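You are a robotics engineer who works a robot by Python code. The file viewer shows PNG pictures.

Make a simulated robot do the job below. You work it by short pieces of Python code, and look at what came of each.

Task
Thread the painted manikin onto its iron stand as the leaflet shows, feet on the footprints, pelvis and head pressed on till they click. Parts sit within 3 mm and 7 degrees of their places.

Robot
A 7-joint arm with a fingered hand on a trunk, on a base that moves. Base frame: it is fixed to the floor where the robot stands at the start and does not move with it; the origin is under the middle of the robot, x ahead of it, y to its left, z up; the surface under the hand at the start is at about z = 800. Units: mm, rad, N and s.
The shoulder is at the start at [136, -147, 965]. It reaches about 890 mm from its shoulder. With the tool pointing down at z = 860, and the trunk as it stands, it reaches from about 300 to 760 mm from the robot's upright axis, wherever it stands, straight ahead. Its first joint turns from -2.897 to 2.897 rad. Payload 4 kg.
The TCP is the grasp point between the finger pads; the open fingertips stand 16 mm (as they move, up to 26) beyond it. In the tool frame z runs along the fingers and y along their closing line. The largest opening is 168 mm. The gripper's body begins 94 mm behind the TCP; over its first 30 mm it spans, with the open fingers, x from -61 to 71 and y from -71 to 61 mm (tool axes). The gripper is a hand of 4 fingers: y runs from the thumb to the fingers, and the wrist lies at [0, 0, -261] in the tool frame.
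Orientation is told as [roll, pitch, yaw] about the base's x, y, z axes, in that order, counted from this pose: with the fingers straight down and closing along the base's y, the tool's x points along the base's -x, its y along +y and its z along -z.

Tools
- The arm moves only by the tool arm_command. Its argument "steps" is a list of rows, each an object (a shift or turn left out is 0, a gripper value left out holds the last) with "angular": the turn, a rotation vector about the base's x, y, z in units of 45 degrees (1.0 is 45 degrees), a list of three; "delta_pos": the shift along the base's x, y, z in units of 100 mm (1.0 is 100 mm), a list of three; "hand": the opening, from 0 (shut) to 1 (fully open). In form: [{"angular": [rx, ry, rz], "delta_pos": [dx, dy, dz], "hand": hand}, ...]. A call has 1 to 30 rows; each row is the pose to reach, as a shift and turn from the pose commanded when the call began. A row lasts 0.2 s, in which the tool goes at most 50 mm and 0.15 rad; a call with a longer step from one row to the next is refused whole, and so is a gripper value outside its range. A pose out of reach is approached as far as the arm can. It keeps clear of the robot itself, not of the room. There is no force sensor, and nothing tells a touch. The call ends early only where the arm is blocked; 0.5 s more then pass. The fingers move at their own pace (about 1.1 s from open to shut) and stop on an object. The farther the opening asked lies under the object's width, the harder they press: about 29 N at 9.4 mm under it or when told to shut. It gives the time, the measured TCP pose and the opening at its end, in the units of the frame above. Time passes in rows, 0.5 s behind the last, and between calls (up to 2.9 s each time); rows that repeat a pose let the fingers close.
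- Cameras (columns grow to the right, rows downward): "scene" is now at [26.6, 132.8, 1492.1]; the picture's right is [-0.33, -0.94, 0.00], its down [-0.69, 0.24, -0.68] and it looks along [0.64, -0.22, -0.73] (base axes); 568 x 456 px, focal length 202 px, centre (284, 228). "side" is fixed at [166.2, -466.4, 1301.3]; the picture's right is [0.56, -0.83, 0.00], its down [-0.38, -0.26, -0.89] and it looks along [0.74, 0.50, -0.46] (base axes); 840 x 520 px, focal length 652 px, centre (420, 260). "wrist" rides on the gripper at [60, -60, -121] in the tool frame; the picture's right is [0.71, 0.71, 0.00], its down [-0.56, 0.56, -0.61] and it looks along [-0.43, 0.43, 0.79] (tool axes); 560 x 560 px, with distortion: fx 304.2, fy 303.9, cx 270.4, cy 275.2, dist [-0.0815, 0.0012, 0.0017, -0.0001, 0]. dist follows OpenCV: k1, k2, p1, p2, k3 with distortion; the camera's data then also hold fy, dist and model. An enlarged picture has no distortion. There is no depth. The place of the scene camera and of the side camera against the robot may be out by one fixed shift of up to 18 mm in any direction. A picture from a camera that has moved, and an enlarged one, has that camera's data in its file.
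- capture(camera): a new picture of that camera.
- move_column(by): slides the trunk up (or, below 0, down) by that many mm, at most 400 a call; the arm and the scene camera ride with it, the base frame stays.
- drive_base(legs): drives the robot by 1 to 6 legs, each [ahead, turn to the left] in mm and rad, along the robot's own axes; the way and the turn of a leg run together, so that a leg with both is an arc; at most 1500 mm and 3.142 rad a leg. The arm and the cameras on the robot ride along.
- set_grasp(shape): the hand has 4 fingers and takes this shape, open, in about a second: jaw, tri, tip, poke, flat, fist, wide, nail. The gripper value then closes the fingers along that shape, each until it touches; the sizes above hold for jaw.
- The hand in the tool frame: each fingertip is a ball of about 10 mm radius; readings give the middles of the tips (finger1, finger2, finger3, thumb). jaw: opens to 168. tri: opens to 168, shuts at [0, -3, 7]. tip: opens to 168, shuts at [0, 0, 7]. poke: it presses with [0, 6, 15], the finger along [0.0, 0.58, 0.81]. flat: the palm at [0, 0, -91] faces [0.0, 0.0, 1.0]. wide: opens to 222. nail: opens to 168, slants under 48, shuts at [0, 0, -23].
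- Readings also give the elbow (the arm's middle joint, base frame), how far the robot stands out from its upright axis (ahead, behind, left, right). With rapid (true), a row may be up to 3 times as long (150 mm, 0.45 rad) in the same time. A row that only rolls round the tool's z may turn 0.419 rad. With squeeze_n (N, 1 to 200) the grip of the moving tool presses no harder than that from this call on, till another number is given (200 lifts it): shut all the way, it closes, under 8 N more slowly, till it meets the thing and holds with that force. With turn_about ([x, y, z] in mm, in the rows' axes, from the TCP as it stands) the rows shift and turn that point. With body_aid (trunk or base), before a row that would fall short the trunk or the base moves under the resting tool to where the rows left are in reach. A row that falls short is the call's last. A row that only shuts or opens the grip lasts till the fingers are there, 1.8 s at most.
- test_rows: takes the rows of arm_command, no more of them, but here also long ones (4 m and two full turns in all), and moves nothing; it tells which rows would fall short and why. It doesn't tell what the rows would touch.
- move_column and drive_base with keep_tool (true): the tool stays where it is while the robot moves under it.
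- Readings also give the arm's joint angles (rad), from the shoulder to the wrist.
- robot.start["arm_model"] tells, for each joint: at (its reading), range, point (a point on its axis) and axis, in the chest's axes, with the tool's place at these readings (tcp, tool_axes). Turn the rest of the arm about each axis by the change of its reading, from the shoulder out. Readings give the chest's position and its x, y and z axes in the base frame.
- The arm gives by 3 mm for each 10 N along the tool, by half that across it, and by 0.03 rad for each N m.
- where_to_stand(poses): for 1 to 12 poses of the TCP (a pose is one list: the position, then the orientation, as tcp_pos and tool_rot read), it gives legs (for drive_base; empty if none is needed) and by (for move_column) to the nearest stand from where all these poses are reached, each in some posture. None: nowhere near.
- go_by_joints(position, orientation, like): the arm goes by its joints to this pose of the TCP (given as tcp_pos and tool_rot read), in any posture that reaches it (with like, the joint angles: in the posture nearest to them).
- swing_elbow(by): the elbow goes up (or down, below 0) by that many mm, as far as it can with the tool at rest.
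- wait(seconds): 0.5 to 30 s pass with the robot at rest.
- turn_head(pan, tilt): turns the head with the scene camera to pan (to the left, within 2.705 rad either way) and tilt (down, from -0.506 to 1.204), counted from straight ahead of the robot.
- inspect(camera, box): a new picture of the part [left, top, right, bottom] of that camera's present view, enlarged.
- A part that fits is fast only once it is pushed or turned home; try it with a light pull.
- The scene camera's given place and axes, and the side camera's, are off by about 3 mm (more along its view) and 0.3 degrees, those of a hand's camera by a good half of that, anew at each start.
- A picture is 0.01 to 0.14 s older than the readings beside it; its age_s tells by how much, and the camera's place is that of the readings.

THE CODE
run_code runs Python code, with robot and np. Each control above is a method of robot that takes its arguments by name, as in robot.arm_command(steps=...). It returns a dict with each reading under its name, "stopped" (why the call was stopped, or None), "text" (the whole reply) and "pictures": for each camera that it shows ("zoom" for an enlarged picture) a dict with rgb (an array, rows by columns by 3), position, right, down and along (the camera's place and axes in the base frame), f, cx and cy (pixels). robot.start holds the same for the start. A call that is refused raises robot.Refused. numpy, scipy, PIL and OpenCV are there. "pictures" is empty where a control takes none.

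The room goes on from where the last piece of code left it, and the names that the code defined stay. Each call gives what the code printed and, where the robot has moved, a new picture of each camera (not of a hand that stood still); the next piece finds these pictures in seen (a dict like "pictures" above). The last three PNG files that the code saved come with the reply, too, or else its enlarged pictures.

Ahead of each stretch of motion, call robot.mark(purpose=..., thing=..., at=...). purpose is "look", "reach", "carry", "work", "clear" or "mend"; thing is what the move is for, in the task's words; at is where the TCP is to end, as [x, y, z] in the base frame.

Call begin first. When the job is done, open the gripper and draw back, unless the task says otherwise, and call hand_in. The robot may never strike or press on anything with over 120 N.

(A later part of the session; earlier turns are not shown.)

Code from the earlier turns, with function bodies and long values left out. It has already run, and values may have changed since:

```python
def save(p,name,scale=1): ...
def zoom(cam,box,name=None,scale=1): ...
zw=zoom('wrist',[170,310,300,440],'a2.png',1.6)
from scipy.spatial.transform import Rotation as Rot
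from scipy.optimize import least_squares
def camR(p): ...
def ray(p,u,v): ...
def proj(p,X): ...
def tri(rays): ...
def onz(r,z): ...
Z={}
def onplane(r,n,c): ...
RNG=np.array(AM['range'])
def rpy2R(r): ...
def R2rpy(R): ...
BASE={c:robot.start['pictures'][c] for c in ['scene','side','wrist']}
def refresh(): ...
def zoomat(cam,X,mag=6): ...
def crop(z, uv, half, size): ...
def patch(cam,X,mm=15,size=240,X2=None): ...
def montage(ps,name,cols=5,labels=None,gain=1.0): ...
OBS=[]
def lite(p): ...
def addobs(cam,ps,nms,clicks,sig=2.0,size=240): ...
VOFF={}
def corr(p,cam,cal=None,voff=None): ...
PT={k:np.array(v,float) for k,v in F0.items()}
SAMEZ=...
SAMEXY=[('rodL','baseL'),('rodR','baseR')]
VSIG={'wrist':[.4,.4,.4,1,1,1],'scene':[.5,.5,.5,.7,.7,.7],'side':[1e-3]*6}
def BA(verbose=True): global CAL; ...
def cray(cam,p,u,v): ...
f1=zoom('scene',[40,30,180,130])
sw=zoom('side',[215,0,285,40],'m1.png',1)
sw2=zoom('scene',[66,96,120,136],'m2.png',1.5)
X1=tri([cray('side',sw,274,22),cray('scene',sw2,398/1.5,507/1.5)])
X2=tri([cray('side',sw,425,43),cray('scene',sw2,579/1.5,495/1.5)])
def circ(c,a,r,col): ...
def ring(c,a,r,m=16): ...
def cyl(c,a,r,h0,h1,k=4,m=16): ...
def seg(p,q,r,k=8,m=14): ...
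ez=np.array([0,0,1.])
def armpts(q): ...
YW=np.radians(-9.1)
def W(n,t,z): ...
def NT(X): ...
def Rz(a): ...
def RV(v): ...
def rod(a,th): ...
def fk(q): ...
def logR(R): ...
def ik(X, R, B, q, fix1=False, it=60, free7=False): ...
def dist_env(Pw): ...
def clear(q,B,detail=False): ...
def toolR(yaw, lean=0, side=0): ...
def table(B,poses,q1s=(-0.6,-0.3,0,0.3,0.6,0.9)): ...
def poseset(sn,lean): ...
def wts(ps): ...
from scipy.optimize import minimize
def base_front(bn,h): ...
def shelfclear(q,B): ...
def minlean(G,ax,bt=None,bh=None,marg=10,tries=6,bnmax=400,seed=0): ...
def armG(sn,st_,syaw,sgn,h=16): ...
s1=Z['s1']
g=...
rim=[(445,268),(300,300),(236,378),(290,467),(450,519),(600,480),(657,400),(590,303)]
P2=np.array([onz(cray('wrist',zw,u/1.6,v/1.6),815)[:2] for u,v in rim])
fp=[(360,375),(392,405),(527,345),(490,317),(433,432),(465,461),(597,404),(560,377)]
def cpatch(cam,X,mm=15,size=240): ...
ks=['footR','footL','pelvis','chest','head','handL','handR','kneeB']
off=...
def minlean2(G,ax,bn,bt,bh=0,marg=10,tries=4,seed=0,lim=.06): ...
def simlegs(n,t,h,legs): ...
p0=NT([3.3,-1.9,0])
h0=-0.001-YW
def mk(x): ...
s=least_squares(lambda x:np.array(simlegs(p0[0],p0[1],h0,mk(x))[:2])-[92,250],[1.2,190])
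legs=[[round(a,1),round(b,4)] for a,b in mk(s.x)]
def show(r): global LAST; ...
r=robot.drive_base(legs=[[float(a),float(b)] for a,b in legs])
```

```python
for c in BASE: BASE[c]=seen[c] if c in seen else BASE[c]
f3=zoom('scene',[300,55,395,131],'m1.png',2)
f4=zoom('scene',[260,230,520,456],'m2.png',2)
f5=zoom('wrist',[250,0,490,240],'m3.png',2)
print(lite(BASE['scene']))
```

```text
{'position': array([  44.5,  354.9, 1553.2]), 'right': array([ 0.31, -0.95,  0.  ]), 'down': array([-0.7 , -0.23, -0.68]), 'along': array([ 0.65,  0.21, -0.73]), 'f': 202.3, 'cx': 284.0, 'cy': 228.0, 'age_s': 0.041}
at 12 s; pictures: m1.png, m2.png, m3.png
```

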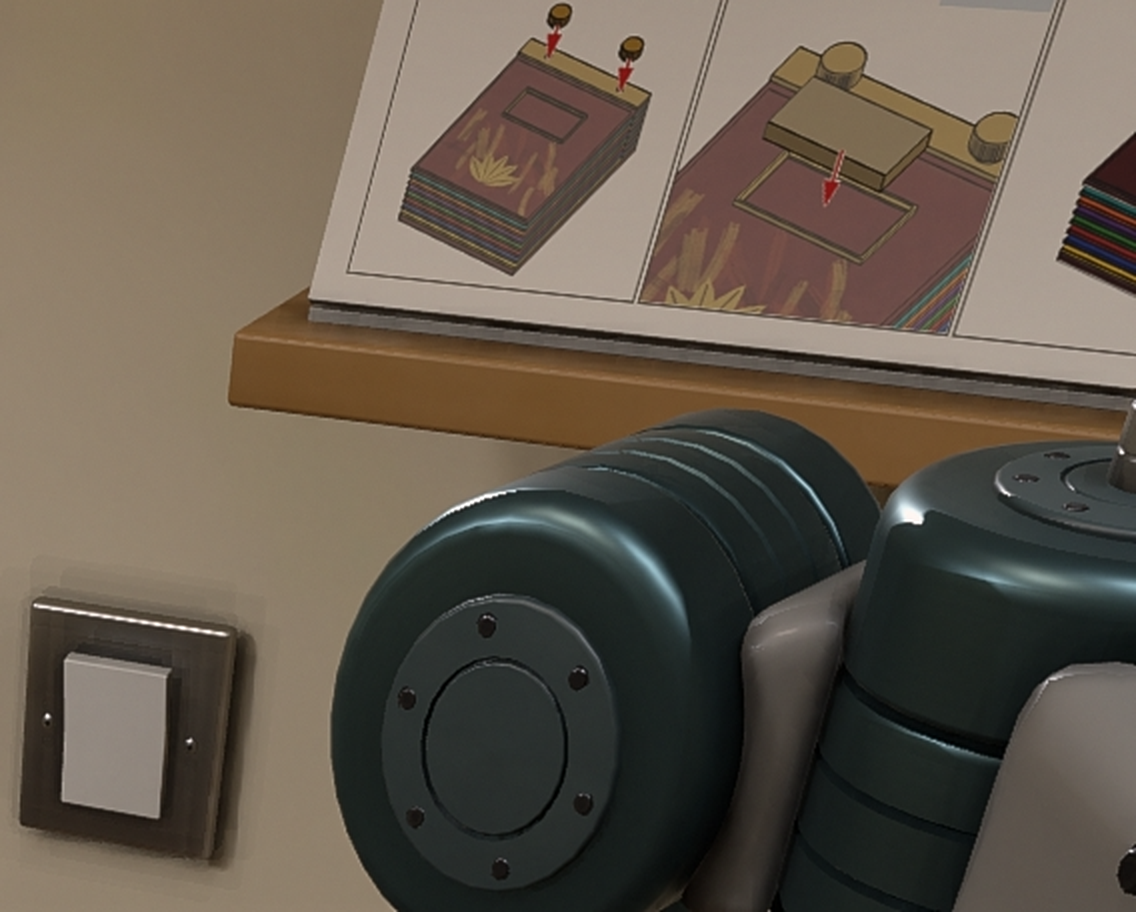

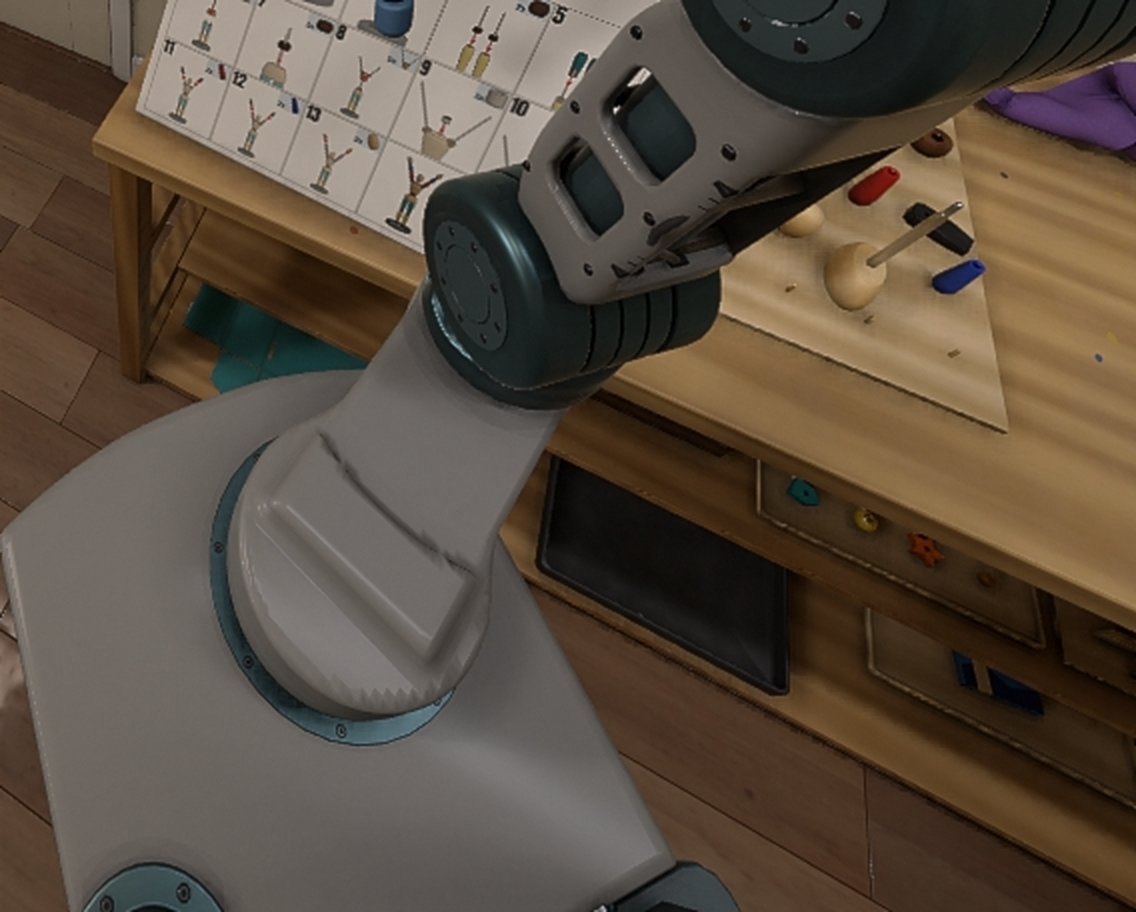

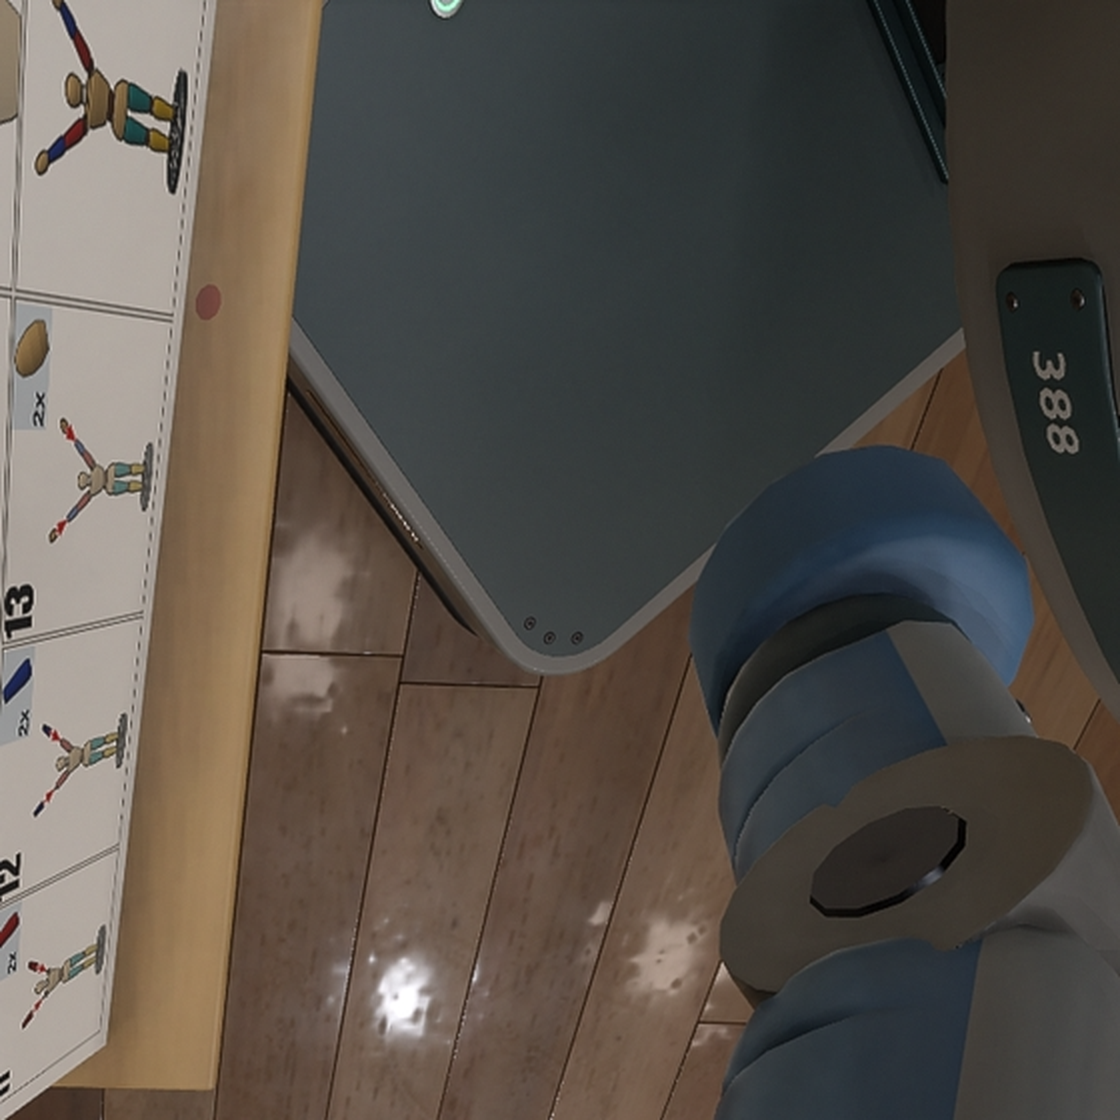

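```python
def ob(cam,view,p,name,u,v,sig,X=None):
    OBS.append(dict(cam=cam,view=view,p=lite(p),name=name,uv=np.array([u,v],float),sig=sig))
    if name not in PT: PT[name]=np.array(X,float)
ob('scene','scene0',f1,'shT',75/2,375/2,.8,W(750,620,1377));ob('scene','scene1',f3,'shT',235/2,336/2,.8)
ob('scene','scene0',f1,'shB',118/2,438/2,.8,W(750,620,1360));ob('scene','scene1',f3,'shB',229/2,403/2,.8)
SAMEXY.append(('shT','shB'))
ob('side','side0',sw,'sw1',274,22,1.5,X1[0]);ob('scene','scene0',sw2,'sw1',398/1.5,507/1.5,1.2);ob('scene','scene1',f3,'sw1',62/2,801/2,.7)
ob('side','side0',sw,'sw2',425,43,1.5,X2[0]);ob('scene','scene0',sw2,'sw2',579/1.5,495/1.5,1.2);ob('scene','scene1',f3,'sw2',159/2,818/2,.7)
ks=['rodL','rodR','spine','blueR','redR','spotF','footR','waist']
P1=[cpatch('scene',PT[k]) for k in ks];montage(P1,'m1.png',4,ks)
```

```text
at 12 s; pictures: m1.png
```

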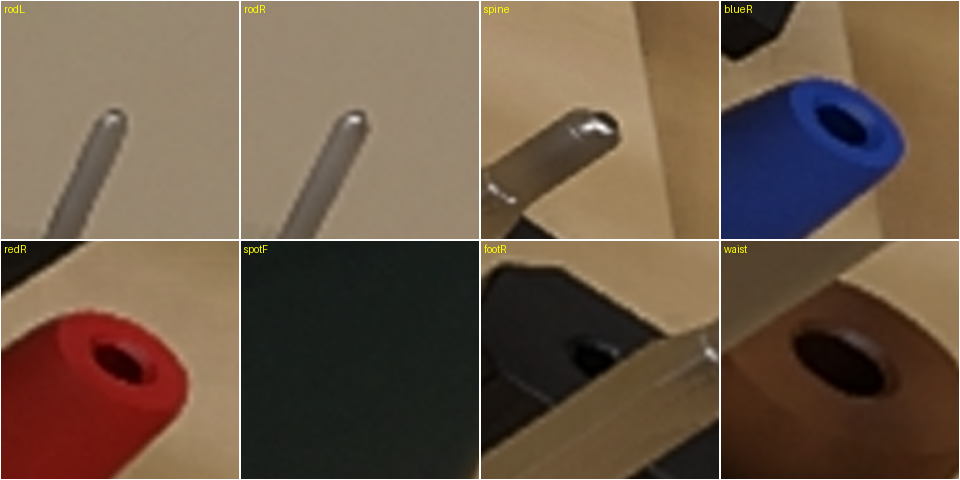

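```python
def addm(cam,view,ps,ks,clicks,sig,size=240):
    for k,uv in clicks.items(): ob(cam,view,ps[ks.index(k)],k,uv[0]%size,uv[1]%size,sig)
addm('scene','scene1',P1,ks,dict(rodL=(116,115),rodR=(357,115),spine=(606,123),blueR=(846,123),redR=(123,360),waist=(845,356)),2.5)
VSIG['scene']=[1,1,1,1.5,1.5,1.5]
SD=BA(False)
for k in ['shT','shB','sw1','sw2','rodL','rodR','baseL','spotF','corner']: print(k,NT(PT[k]),SD[k])
print(VOFF)
f6=zoom('scene',[420,70,568,140],'m1.png',2)
```

```text
rms 0.34289766262920396 {'common': array([-6.68,  5.79, -7.17]), 'scene': array([ 0.29,  1.67,  2.78,  1.58,  4.09, -1.96]), 'side': array([ 0.27, -1.05, -3.76, -0.31, -1.61,  1.11]), 'wrist': array([-0.1 ,  0.05, -0.19,  3.12,  0.22,  0.98])}
shT [ 757.94  630.19 1375.94] [3.49 2.97 2.16]
shB [ 757.96  630.17 1359.75] [3.49 2.97 2.14]
sw1 [ 980.29  761.44 1162.54] [3.89 3.61 2.  ]
sw2 [ 980.54  718.73 1162.4 ] [3.79 3.44 1.99]
rodL [761.79 298.41 998.48] [2.4  2.06 1.97]
rodR [760.85 260.36 998.5 ] [2.36 1.97 1.97]
baseL [761.79 298.42 814.93] [2.41 2.06 2.31]
spotF [474.93  48.05 796.79] [1.61 1.59 2.37]
corner [476.62 139.55 803.6 ] [1.68 1.75 2.33]
{'scene0': array([-0.17,  0.63, -0.03,  0.1 , -0.05, -0.08]), 'wrist0': array([-0.01,  0.01, -0.01,  0.54,  0.04,  0.2 ]), 'scene1': array([ 0.24, -0.22,  0.25,  0.12,  0.57, -0.19])}
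at 12 s; pictures: m1.png
```

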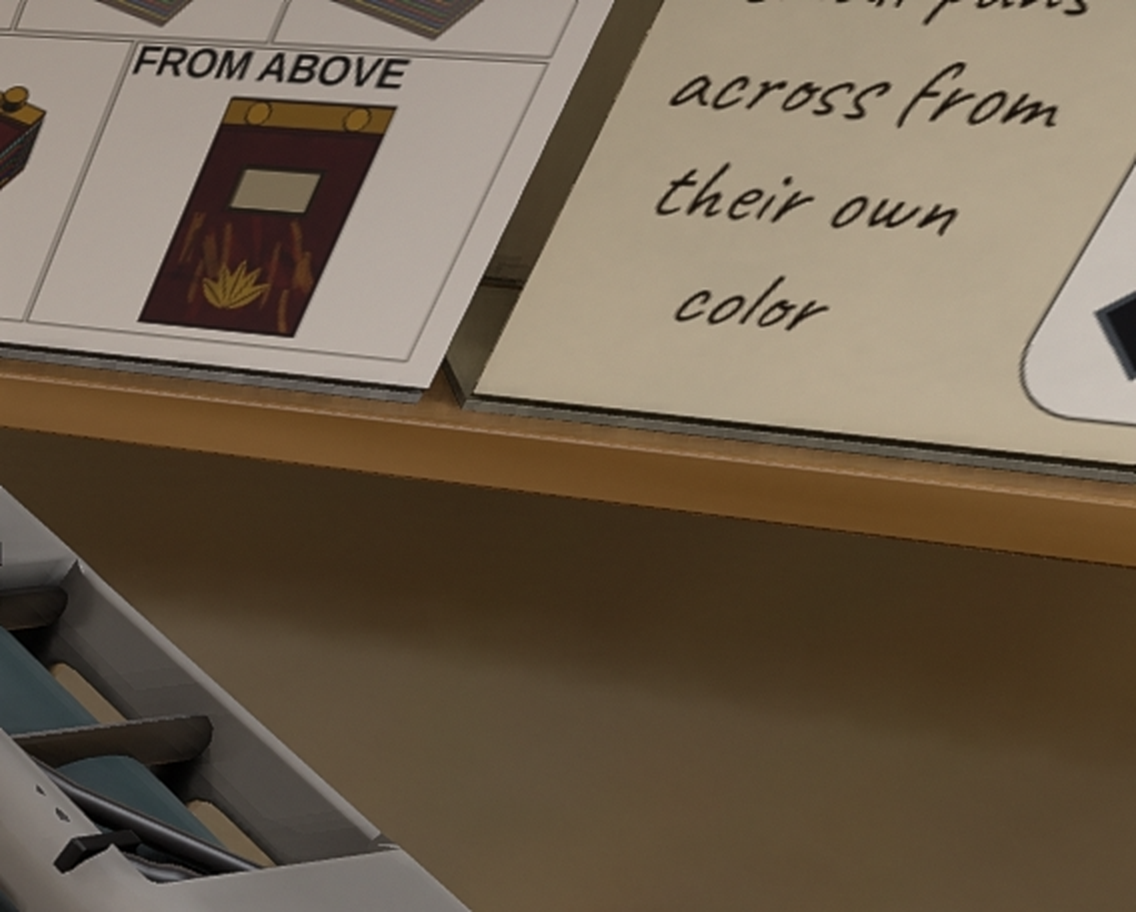

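```python
for u,v in [(0,427),(500,486),(1130,567)]: print(NT(onz(ray(corr(f6,'scene',voff=VOFF['scene1']),u/2,v/2),1359.75)))
SHN=756;SHZ=1359
for bt in (180,240,300):
    print('bt',bt)
    for k,(G,ax) in {'kneeB':(W(809,-133,815),ez),'chestT':(W(716,279,1160),ez),'armL':armG(716,279,-1.4,1),'armR':armG(716,279,-1.4,-1)}.items():
        print(k,minlean2(G,ax,120,bt))
```

```text
[ 756.95  319.17 1359.75]
[ 760.72  161.26 1359.75]
[ 757.25   -2.59 1359.75]
bt 180
kneeB (np.float64(0.0), array([ 0., -0., -1.]), array([ 0.39,  0.1 ,  1.22,  0.74, -0.  ,  1.18]))
chestT (np.float64(1.3), array([ 0.02,  0.  , -1.  ]), array([-0.18,  0.  ,  0.23,  1.2 , -0.02,  1.69]))
armL (np.float64(21.7), array([ 0.23, -0.22, -0.95]), array([-0.68,  0.43,  0.47,  0.66, -0.82,  1.95]))
armR (np.float64(11.3), array([ 0.15,  0.37, -0.92]), array([ 0.6 , -0.79,  0.42,  0.76,  1.14,  1.95]))
bt 240
kneeB (np.float64(2.6), array([ 0.04, -0.02, -1.  ]), array([ 0.54, -0.  ,  1.47,  0.26,  0.  ,  1.36]))
chestT (np.float64(1.3), array([ 0.02,  0.  , -1.  ]), array([ 0.14, -0.31,  0.22,  1.21, -0.03,  1.69]))
armL (np.float64(18.5), array([ 0.2 , -0.27, -0.94]), array([-0.66,  0.53,  0.43,  0.73, -0.91,  1.95]))
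armR (np.float64(13.7), array([ 0.17,  0.33, -0.93]), array([ 0.64, -0.71,  0.41,  0.77,  1.07,  1.95]))
bt 300
kneeB (np.float64(9.6), array([ 0.14, -0.1 , -0.99]), array([ 0.6 , -0.  ,  1.48,  0.26,  0.  ,  1.23]))
chestT (np.float64(1.3), array([ 0.02,  0.  , -1.  ]), array([0.  , 0.05, 0.19, 1.25, 0.01, 1.68]))
armL (np.float64(15.7), array([ 0.17, -0.31, -0.93]), array([-0.62,  0.63,  0.41,  0.76, -1.  ,  1.95]))
armR (np.float64(16.4), array([ 0.19,  0.29, -0.94]), array([ 0.68, -0.6 ,  0.42,  0.76,  0.98,  1.95]))
at 12 s; pictures: none, as the robot has not moved
```

```python
robot.mark(purpose='reach',thing='iron stand',at=[527,28,1145])
r=robot.drive_base(legs=[[-16,-0.12],[0,-0.687],[72,0]]);show(r)
b=r['robot x, y, heading'];print(NT([b[0],b[1],0]),np.degrees(b[2]-YW))
```

```text
t 15.7 stop None tcp [527.7, 15.8, 1145.6] nt [ 518.56   99.06 1145.6 ] rot [-0.002, -0.001, -0.171] w 167.9
 q [1.094, -0.998, -0.204, 1.775, -0.588, 1.571, -1.079] base [160.4, 213.7, -0.168] chest [160.8, 213.4, 1105.0] trunk [-590.0, 0.0]
 tips [[92.7, -0.5, 7.2], [0.2, 93.7, 6.7], [-93.8, 0.6, 7.2], [0.7, -92.9, 7.5]]
[124.58 236.38   0.  ] -0.5256909581978307
at 16 s; pictures: scene, wrist, side
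```

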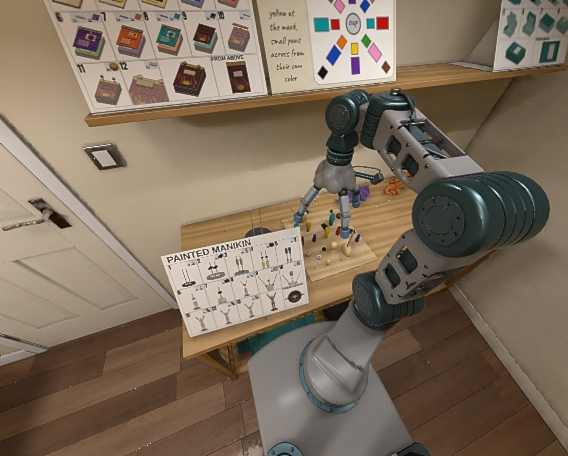

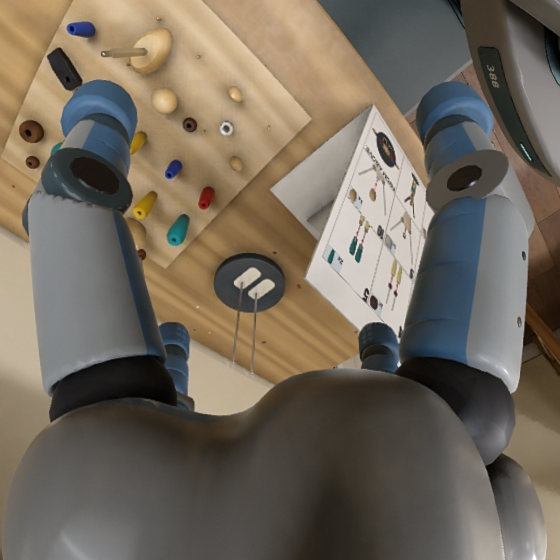

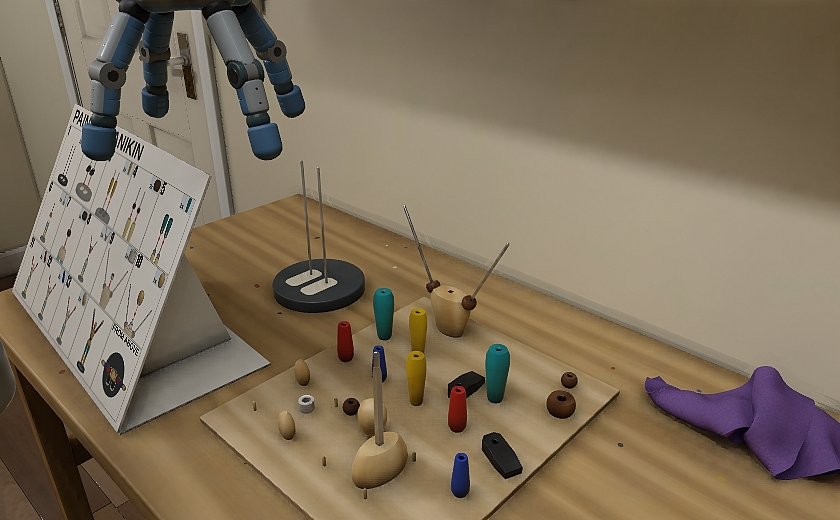

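```python
def upd():
    for c in BASE:
        if c in seen: BASE[c]=seen[c]
upd()
kw=['rodL','rodR','baseL','baseR','tealL','yelA','redL','blueL','blueR','neck','kneeA','kneeB','waist','footR','spine','corner','leafTR','leafBR','leafFoot','spotRed','spotDark','handL','handR','spotW2','spotF']
PW2=[cpatch('wrist',PT[k]) for k in kw];montage(PW2,'m1.png',5,kw,gain=1.3)
kc=['rodL','rodR','armL','armR','chest','tealL','yelA','yelB','redL','redR','blueL','blueR','neck','kneeA','tealR','footL','handL','handR','spine','spotW2']
PC3=[cpatch('scene',PT[k]) for k in kc];montage(PC3,'m2.png',5,kc,gain=1.3)
kd=['kneeB','tealR','footL','handL','handR']
PS3=[cpatch('side',PT[k]) for k in kd];montage(PS3,'m3.png',5,kd,gain=1.3)
```

```text
at 16 s; pictures: m1.png, m2.png, m3.png
```

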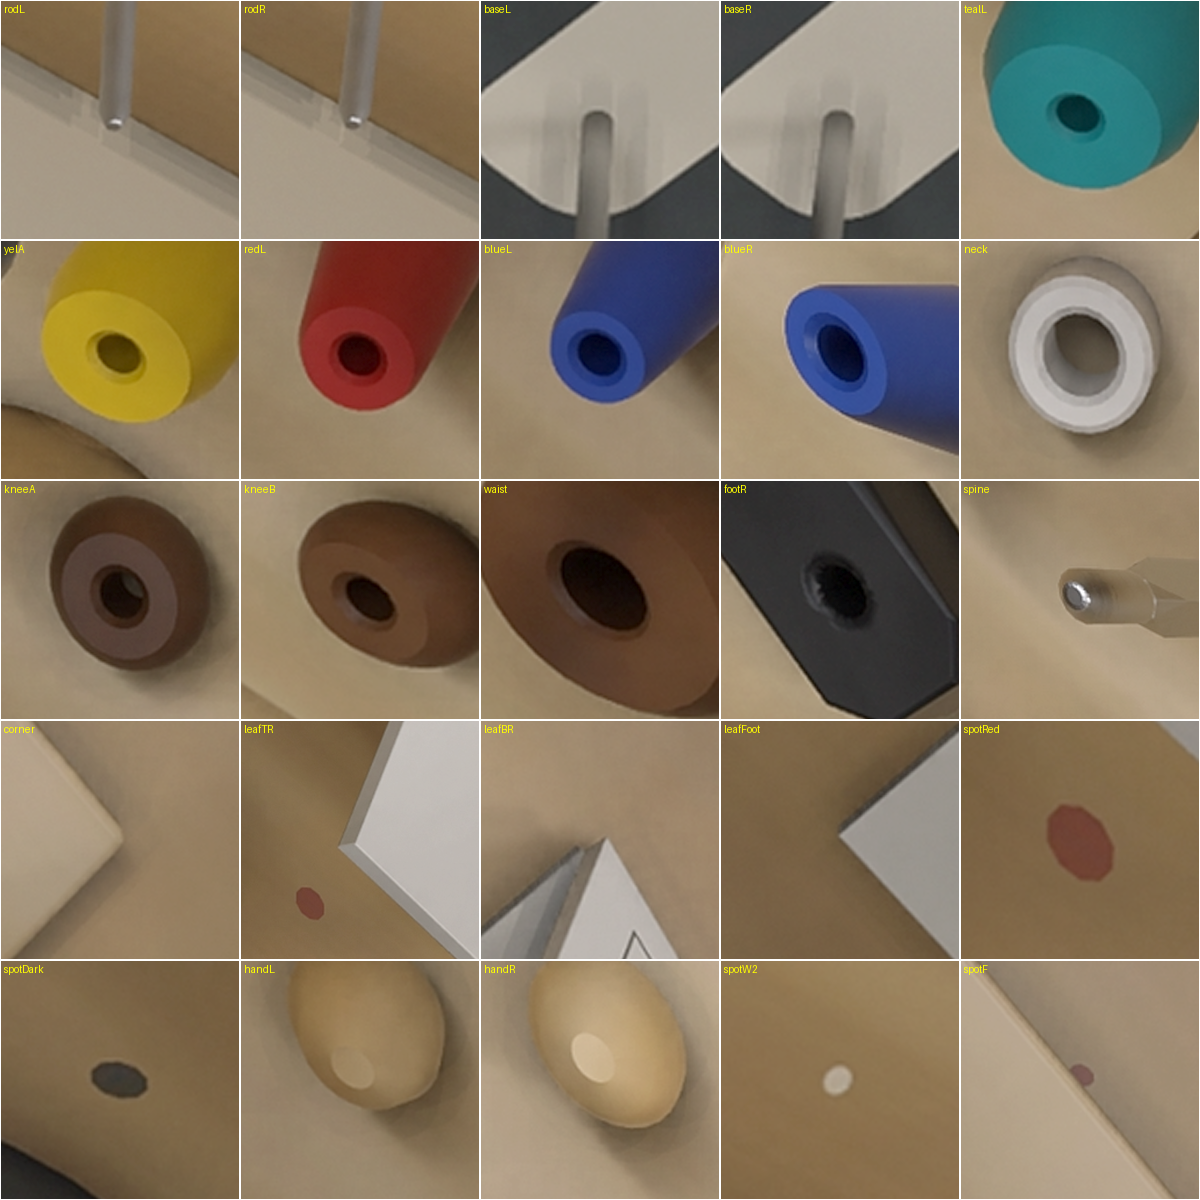

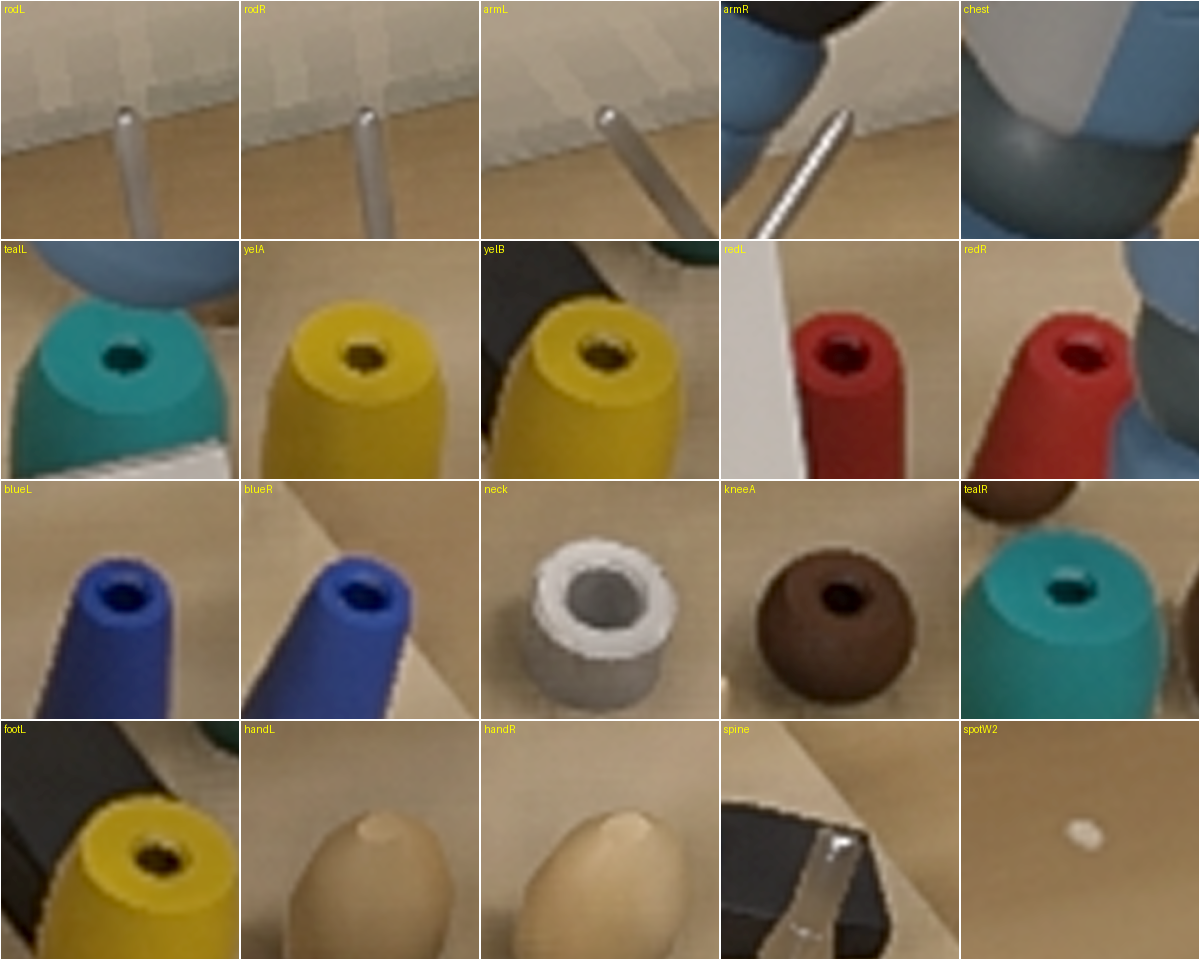

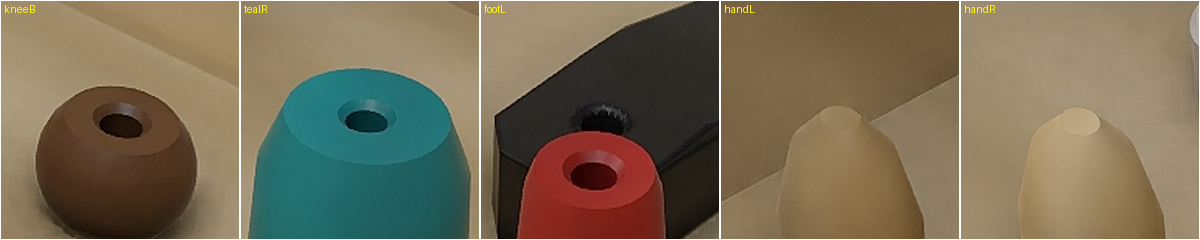

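```python
addm('wrist','wrist2',PW2,kw,dict(rodL=(114,125),rodR=(353,123),baseL=(597,122),baseR=(838,122),tealL=(1076,116),yelA=(116,356),redL=(357,358),blueL=(597,356),blueR=(836,349),neck=(1081,354),kneeA=(120,596),kneeB=(364,599),waist=(597,588),footR=(836,590),spine=(1075,596),corner=(122,838),leafTR=(355,843),leafBR=(607,838),leafFoot=(839,835),spotRed=(1080,842),spotDark=(119,1080),handL=(352,1068),handR=(593,1058),spotW2=(837,1080),spotF=(1081,1075)),1.6)
addm('scene','scene2',PC3,kc,dict(rodL=(125,113),rodR=(366,113),armL=(603,112),armR=(845,114),tealL=(124,355),yelA=(365,353),yelB=(605,352),redL=(845,353),redR=(1082,352),blueL=(124,593),blueR=(364,593),neck=(605,595),kneeA=(843,593),tealR=(1071,586),handL=(379,828),handR=(624,829),spine=(843,838),spotW2=(1084,834)),2.5)
addm('side','side0',PS3,kd,dict(kneeB=(122,120),tealR=(367,116),footL=(603,118),handL=(840,118),handR=(1080,122)),1.5)
SAMEZ+=[['kneeA','kneeB'],['tealL','tealR'],['footL','footR'],['handL','handR']]
SD=BA(False)
for k in sorted(SD): print(k,NT(PT[k]),SD[k])
print(VOFF)
```

```text
rms 0.3784938892937169 {'common': array([-5.61,  5.56, -6.78]), 'scene': array([ 0.74,  1.54,  2.98,  1.99,  3.09, -2.52]), 'side': array([-0.16, -0.98, -4.06, -0.51, -1.75,  0.66]), 'wrist': array([ 0.04, -0.08, -0.49,  3.43,  1.71,  2.24])}
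armL [800.72 133.06 967.26] [1.66 1.42 1.82]
armR [799.89 -38.67 967.26] [1.59 1.36 1.82]
baseL [761.33 296.67 816.85] [1.73 1.55 1.98]
baseR [760.35 258.71 816.84] [1.7  1.51 1.98]
blueL [661.29  39.8  852.46] [1.47 1.31 1.92]
blueR [ 592.23 -145.58  852.46] [1.39 1.29 1.92]
chest [800.22  47.09 868.6 ] [1.68 1.39 1.94]
corner [476.75 138.28 805.45] [1.43 1.37 1.99]
footL [705.92 -48.63 821.17] [1.55 1.35 1.98]
footR [ 659.44 -136.    821.17] [1.44 1.31 1.97]
handL [593.91 102.39 839.34] [1.44 1.33 1.93]
handR [525.58  40.74 839.33] [1.39 1.29 1.93]
kneeA [599.14  20.54 820.6 ] [1.42 1.29 1.96]
kneeB [ 809.52 -133.02  820.58] [1.6  1.4  1.97]
leafBR [402.59 183.55 804.05] [1.45 1.43 1.99]
leafFoot [594.32 170.3  801.52] [1.5  1.41 2.01]
leafTR [ 551.88  173.1  1063.71] [1.43 1.38 1.76]
neck [566.84  60.64 820.91] [1.42 1.31 1.96]
redL [661.56 101.66 858.68] [1.49 1.34 1.92]
redR [660.49 -83.94 858.67] [1.44 1.3  1.92]
rodL [761.33 296.68 999.96] [1.72 1.55 1.79]
rodR [760.36 258.69 999.96] [1.69 1.5  1.79]
shB [ 757.85  627.75 1360.29] [3.   2.18 1.86]
shT [ 757.84  627.77 1376.45] [3.   2.18 1.86]
spine [559.12 -68.49 952.25] [1.35 1.26 1.81]
spotB [955.   281.89 798.8 ] [2.11 1.66 2.01]
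spotDark [676.34 263.72 798.81] [1.64 1.53 2.01]
spotF [474.98  46.93 798.79] [1.39 1.31 2.  ]
spotRed [700.02 355.64 798.8 ] [1.75 1.67 2.  ]
spotW2 [938.88 312.53 798.79] [2.1  1.68 2.01]
sw1 [ 979.17  758.04 1163.76] [2.72 2.52 1.8 ]
sw2 [ 979.44  715.49 1163.6 ] [2.65 2.42 1.79]
tealL [729.43 101.41 876.62] [1.56 1.36 1.9 ]
tealR [728.39 -84.53 876.63] [1.52 1.33 1.91]
waist [ 762.67 -151.07  824.71] [1.55 1.37 1.98]
yelA [729.17  39.51 872.55] [1.53 1.33 1.9 ]
yelB [660.9  -21.91 872.56] [1.45 1.3  1.9 ]
{'scene0': array([ 0.02,  0.51, -0.17, -0.16,  0.27,  0.  ]), 'wrist0': array([-0.13,  0.12, -0.38,  0.81, -0.04, -0.51]), 'scene1': array([ 0.35, -0.22,  0.35,  0.04,  0.27, -0.52]), 'scene2': array([-0.19,  0.08,  0.05,  0.4 , -0.13,  0.17]), 'wrist2': array([ 0.13, -0.13,  0.35, -0.19,  0.37,  1.02])}
at 16 s; pictures: none, as the robot has not moved
```

```python
from scipy.spatial.transform import Slerp
from scipy.interpolate import CubicSpline, PchipInterpolator
def meas(r=None):
    r=r or LAST;return np.array(r['tcp_pos'],float),rpy2R(r['tool_rot'])
def curB(r=None):
    r=r or LAST;ax=r['chest axes'][0];c=r['chest position'];return (c[0],c[1],np.arctan2(ax[1],ax[0]),c[2])
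CMD=list(meas())+[1.0]
def hv(w): return float(np.clip(w/168.,0,1))
def plan(wps,v=40,w=0.13,ease=True,start=None,vend=None):
    # wps: list of (X,R,hand); smooth path through them, rows <= v mm and w rad
    pts=[tuple(start or CMD)]+list(wps)
    X=np.array([p[0] for p in pts]);Rs=[p[1] for p in pts];H=np.array([p[2] for p in pts],float)
    rv=[np.zeros(3)]
    for R in Rs[1:]:
        a=Rot.from_matrix(R@Rs[0].T).as_rotvec();nn=np.linalg.norm(a)
        if nn>1e-6:
            alt=a*(nn-2*np.pi)/nn
            if np.linalg.norm(alt-rv[-1])<np.linalg.norm(a-rv[-1]): a=alt
        rv.append(a)
    rv=np.array(rv)
    d=np.maximum(np.maximum(np.linalg.norm(np.diff(X,axis=0),axis=1)/v,np.linalg.norm(np.diff(rv,axis=0),axis=1)/w),1e-3)
    s=np.r_[0,np.cumsum(d)];Xn=NT(X)
    f=PchipInterpolator(s,np.c_[Xn,rv,H]);ss=np.linspace(0,s[-1],400);Y=f(ss)
    dd=np.maximum(np.linalg.norm(np.diff(Y[:,:3],axis=0),axis=1)/v,np.linalg.norm(np.diff(Y[:,3:6],axis=0),axis=1)/w)+1e-9
    c=np.r_[0,np.cumsum(dd)];L=c[-1]
    if ease and L>1.5:
        m=int(np.ceil(L+1.3));wt=np.ones(m);wt[0]=.5;wt[-1]=.35
        if m>3: wt[-2]=.8
    else: m=max(1,int(np.ceil(L-1e-3)));wt=np.ones(m)
    u=np.cumsum(wt)/wt.sum()*L;Y=f(np.interp(u,c,ss))
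    return [(W(*y[:3]),RV(y[3:6])@Rs[0],float(np.clip(y[6],0,1))) for y in Y]
def rows_of(path):
    return [dict(delta_pos=[float(x) for x in (X-CMD[0])/100],angular=[float(x) for x in Rot.from_matrix(R@CMD[1].T).as_rotvec()/(np.pi/4)],hand=float(h)) for X,R,h in path]
LOG=[]
def run(path,**kw):
    global CMD
    for i in range(0,len(path),30):
        part=path[i:i+30]
        r=robot.arm_command(steps=rows_of(part),**kw);LOG.append(r)
        if r['stopped']:
            show(r);CMD=list(meas(r))+[part[-1][2]];print('STOPPED',r['text'][-400:]);break
        CMD=[part[-1][0].copy(),part[-1][1].copy(),part[-1][2]]
    else: show(r)
    X,R=meas(r);print(' err nt',NT(X-CMD[0]),'rot(mrad)',1e3*NT(logR(R@CMD[1].T)))
    for c in BASE:
        if c in r['pictures']: BASE[c]=r['pictures'][c]
    return r
def fingerpts(r):
    # finger links as spheres in the tool frame (centre, radius)
    k=np.array([40.,-86]);tp=np.array([r,7.]);l1,l2=64,47;dv=tp-k;D=min(np.linalg.norm(dv),l1+l2-.01)
    a=np.arccos((l1**2+D**2-l2**2)/(2*l1*D));th=np.arctan2(dv[0],dv[1])+a;m=k+l1*np.array([np.sin(th),np.cos(th)])
    return np.array([k+(m-k)*s for s in np.linspace(0,1,6)]+[m+(tp-m)*s for s in np.linspace(.2,1,5)])
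def handsph(h,shape='jaw'):
    r=10+84*h;out=[]
    for i,dv in enumerate([(1,0),(0,1),(-1,0),(0,-1)]):
        f=fingerpts(r);out+=[[dv[0]*a,dv[1]*a,z] for a,z in f]
    return np.array(out)
def check(path,q=None,verbose=False):
    B=curB();q=np.array(LAST['joint angles']) if q is None else q.copy();res=[]
    for X,R,h in path:
        q,e=ik(X,R,B,q);c=clear(q,B);fs=dist_env(handsph(h)@R.T+X)
        res.append((c[0],c[1],min(c[2],round(fs[1]-13)),c[3] if c[2]<fs[1]-13 else 'fing',round(e,1)))
        if verbose: print(NT(X),q,res[-1])
    print('rows',len(path),'min shelf',min(res,key=lambda r:r[0])[:2],'min leaflet',min(res,key=lambda r:r[2])[2:4],'max ik err',max(r[4] for r in res),'q end',q)
    return q
SY=np.degrees(np.arctan2(-(PT['rodL']-PT['rodR'])[0],(PT['rodL']-PT['rodR'])[1]));print('stand yaw',SY)
mid=(PT['rodL']+PT['rodR'])/2
Rg=toolR(SY)
path=plan([(W(630,175,1112),Rg,hv(110)),(W(695,235,1042),Rg,hv(75)),(np.r_[mid[:2],1026],Rg,hv(66))])
check(path,verbose=True);print(robot.test_rows(steps=rows_of(path))['text'])
```

```text
stand yaw -10.556936403369013
[ 535.03  109.06 1144.32] [ 0.94 -0.84 -0.23  1.8  -0.52  1.57 -1.15] (169, 'j6', 62, 'fing', np.float64(0.2))
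[ 567.14  129.5  1137.91] [ 0.72 -0.76 -0.24  1.83  0.01  1.55 -1.54] (151, 'j6', 56, 'fing', np.float64(0.2))
[ 597.74  150.52 1127.31] [ 0.66 -0.74 -0.15  1.79  0.01  1.51 -1.49] (121, 'j6', 52, 'fing', np.float64(0.1))
[ 626.62  172.29 1113.77] [ 0.61 -0.73 -0.06  1.74  0.    1.46 -1.44] (91, 'j6', 31, 'fing', np.float64(0.0))
[ 650.59  193.46 1092.65] [ 0.56 -0.72  0.02  1.72 -0.    1.4  -1.4 ] (66, 'j6', 31, 'fing', np.float64(0.0))
[ 669.89  212.71 1065.29] [ 0.52 -0.72  0.1   1.72 -0.    1.32 -1.37] (52, 'j6', 38, 'fing', np.float64(0.0))
[ 693.09  233.5  1042.89] [ 0.48 -0.7   0.19  1.68 -0.    1.27 -1.34] (44, 'j6', 49, 'fing', np.float64(0.0))
[ 723.28  254.89 1031.92] [ 0.42 -0.66  0.31  1.57 -0.    1.27 -1.32] (36, 'j6', 77, 'fing', np.float64(0.0))
[ 749.19  270.88 1026.81] [ 0.37 -0.61  0.4   1.45 -0.    1.29 -1.31] (36, 'j5', 85, 'l1', np.float64(0.0))
[ 760.84  277.69 1026.  ] [ 0.34 -0.59  0.45  1.38 -0.    1.31 -1.31] (29, 'j5', 84, 'l1', np.float64(0.0))
rows 10 min shelf (29, 'j5') min leaflet (31, 'fing') max ik err 0.2 q end [ 0.34 -0.59  0.45  1.38 -0.    1.31 -1.31]
every row is in reach
fingertips at the last pose, as now bent (base frame): [[702.0, 171.0, 1018.0], [811.0, 246.0, 1019.0], [885.0, 137.0, 1018.0], [777.0, 63.0, 1018.0]]
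at 16 s; pictures: scene, wrist, side
```

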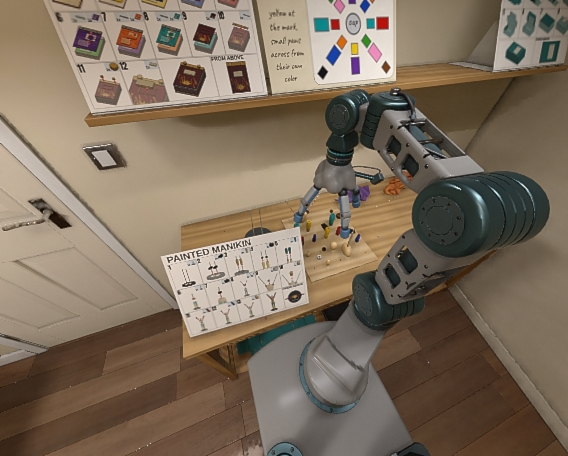

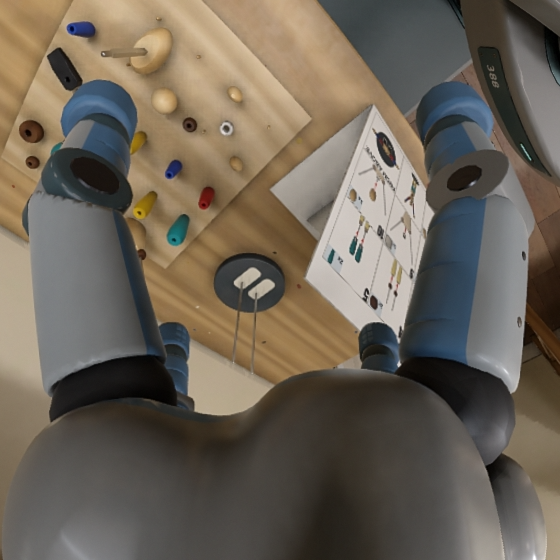

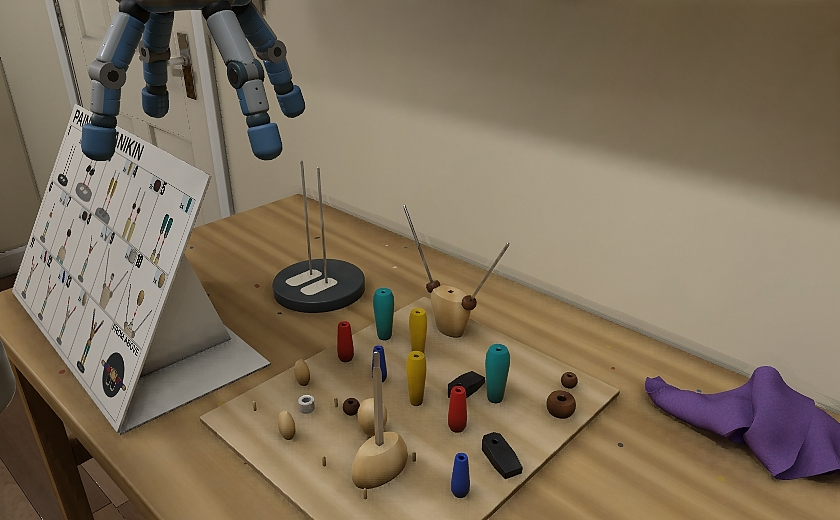

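```python
robot.mark(purpose='reach',thing='iron stand',at=[float(mid[0]),float(mid[1]),925])
r=run(path);print(r['elbow']);print(clear(np.array(r['joint angles']),curB()))
x,R_,_,_=fk(np.array(r['joint angles']));B=curB();print('fk',Rz(B[2])@x+[B[0],B[1],B[3]])
```

```text
t 18.1 stop None tcp [791.9, 155.2, 1023.2] nt [ 757.39  278.49 1023.2 ] rot [0.003, 0.002, -0.18] w 66.5
 q [0.279, -0.503, 0.419, 1.436, -0.016, 1.286, -1.323] base [160.2, 213.8, -0.168] chest [160.5, 212.1, 1105.3] trunk [-590.0, 0.0]
 tips [[42.0, 0.2, 5.8], [0.3, 41.6, 5.5], [-42.0, -0.1, 5.8], [0.1, -42.0, 6.7]]
 err nt [-3.46  0.81 -2.8 ] rot(mrad) [3.05 1.93 4.25]
[509.4, 136.0, 1329.5]
(31, 'j5', 81, 'l1')
fk [ 792.92  154.11 1023.75]
at 18 s; pictures: scene, wrist, side
```

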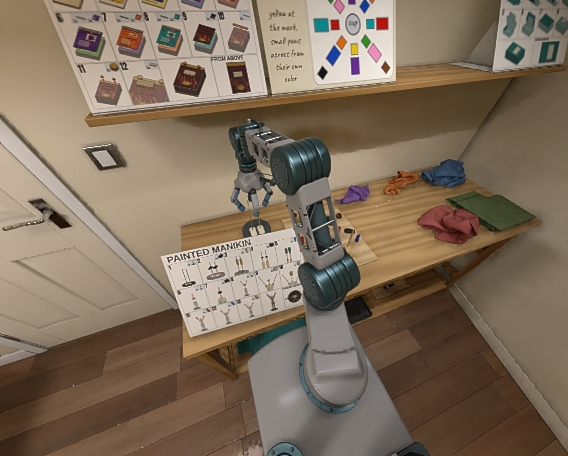

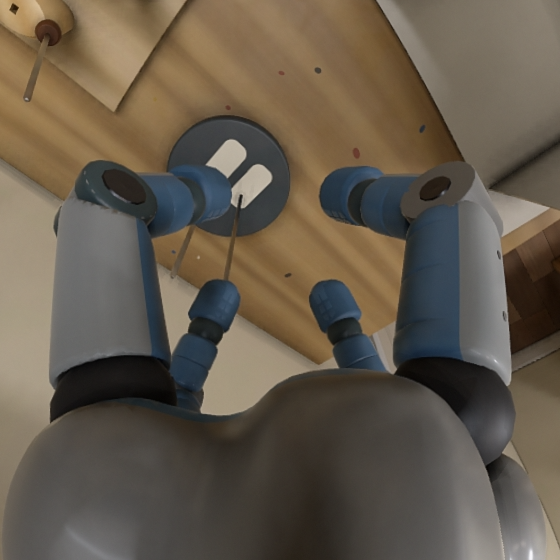

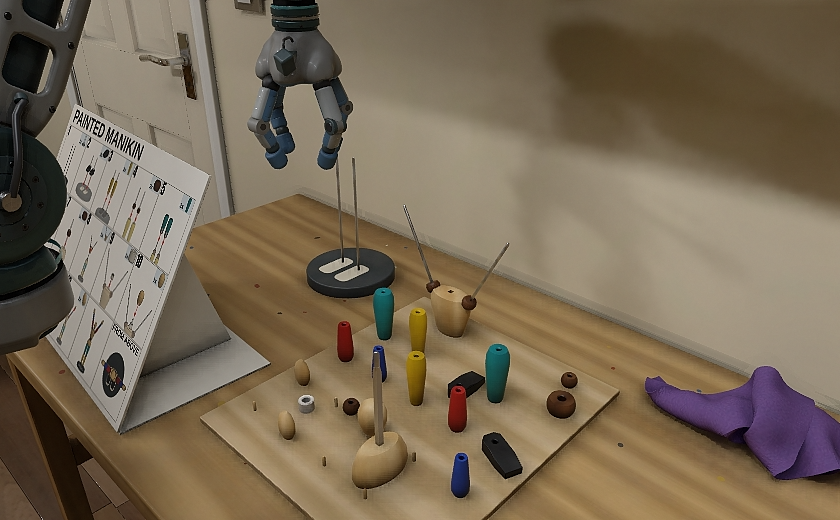

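```python
upd()
g1=zoom('side',[230,40,430,310],'m1.png',2)
g2=zoom('wrist',[140,100,380,340],'m2.png',2)
g3=zoom('scene',[215,110,320,245],'m3.png',2)
print(r['text'])
```

```text
time_s: 18.1
tcp_pos: [791.9, 155.2, 1023.2]
tool_rot: [0.003, 0.002, -0.18]
width: 66.5
shape: jaw
fingertips: [[42.0, 0.2, 5.8], [0.3, 41.6, 5.5], [-42.0, -0.1, 5.8], [0.1, -42.0, 6.7]]
joint angles: [0.279, -0.503, 0.419, 1.436, -0.016, 1.286, -1.323]
elbow: [509.4, 136.0, 1329.5]
joints allow a turn about the tool's z of: [4.538, -1.745]
trunk travel left (down, up): [-590.0, 0.0]
robot x, y, heading: [160.2, 213.8, -0.168]
stands out: [719.0, 263.0, 267.0, 267.0]
chest position: [160.5, 212.1, 1105.3]
chest axes: [[0.9853, -0.1708, 0.0], [0.1708, 0.9853, -0.0001], [0.0001, 0.0001, 1.0]]
head pan, tilt: [-0.335, 0.822]
at 18 s; pictures: m1.png, m2.png, m3.png
```

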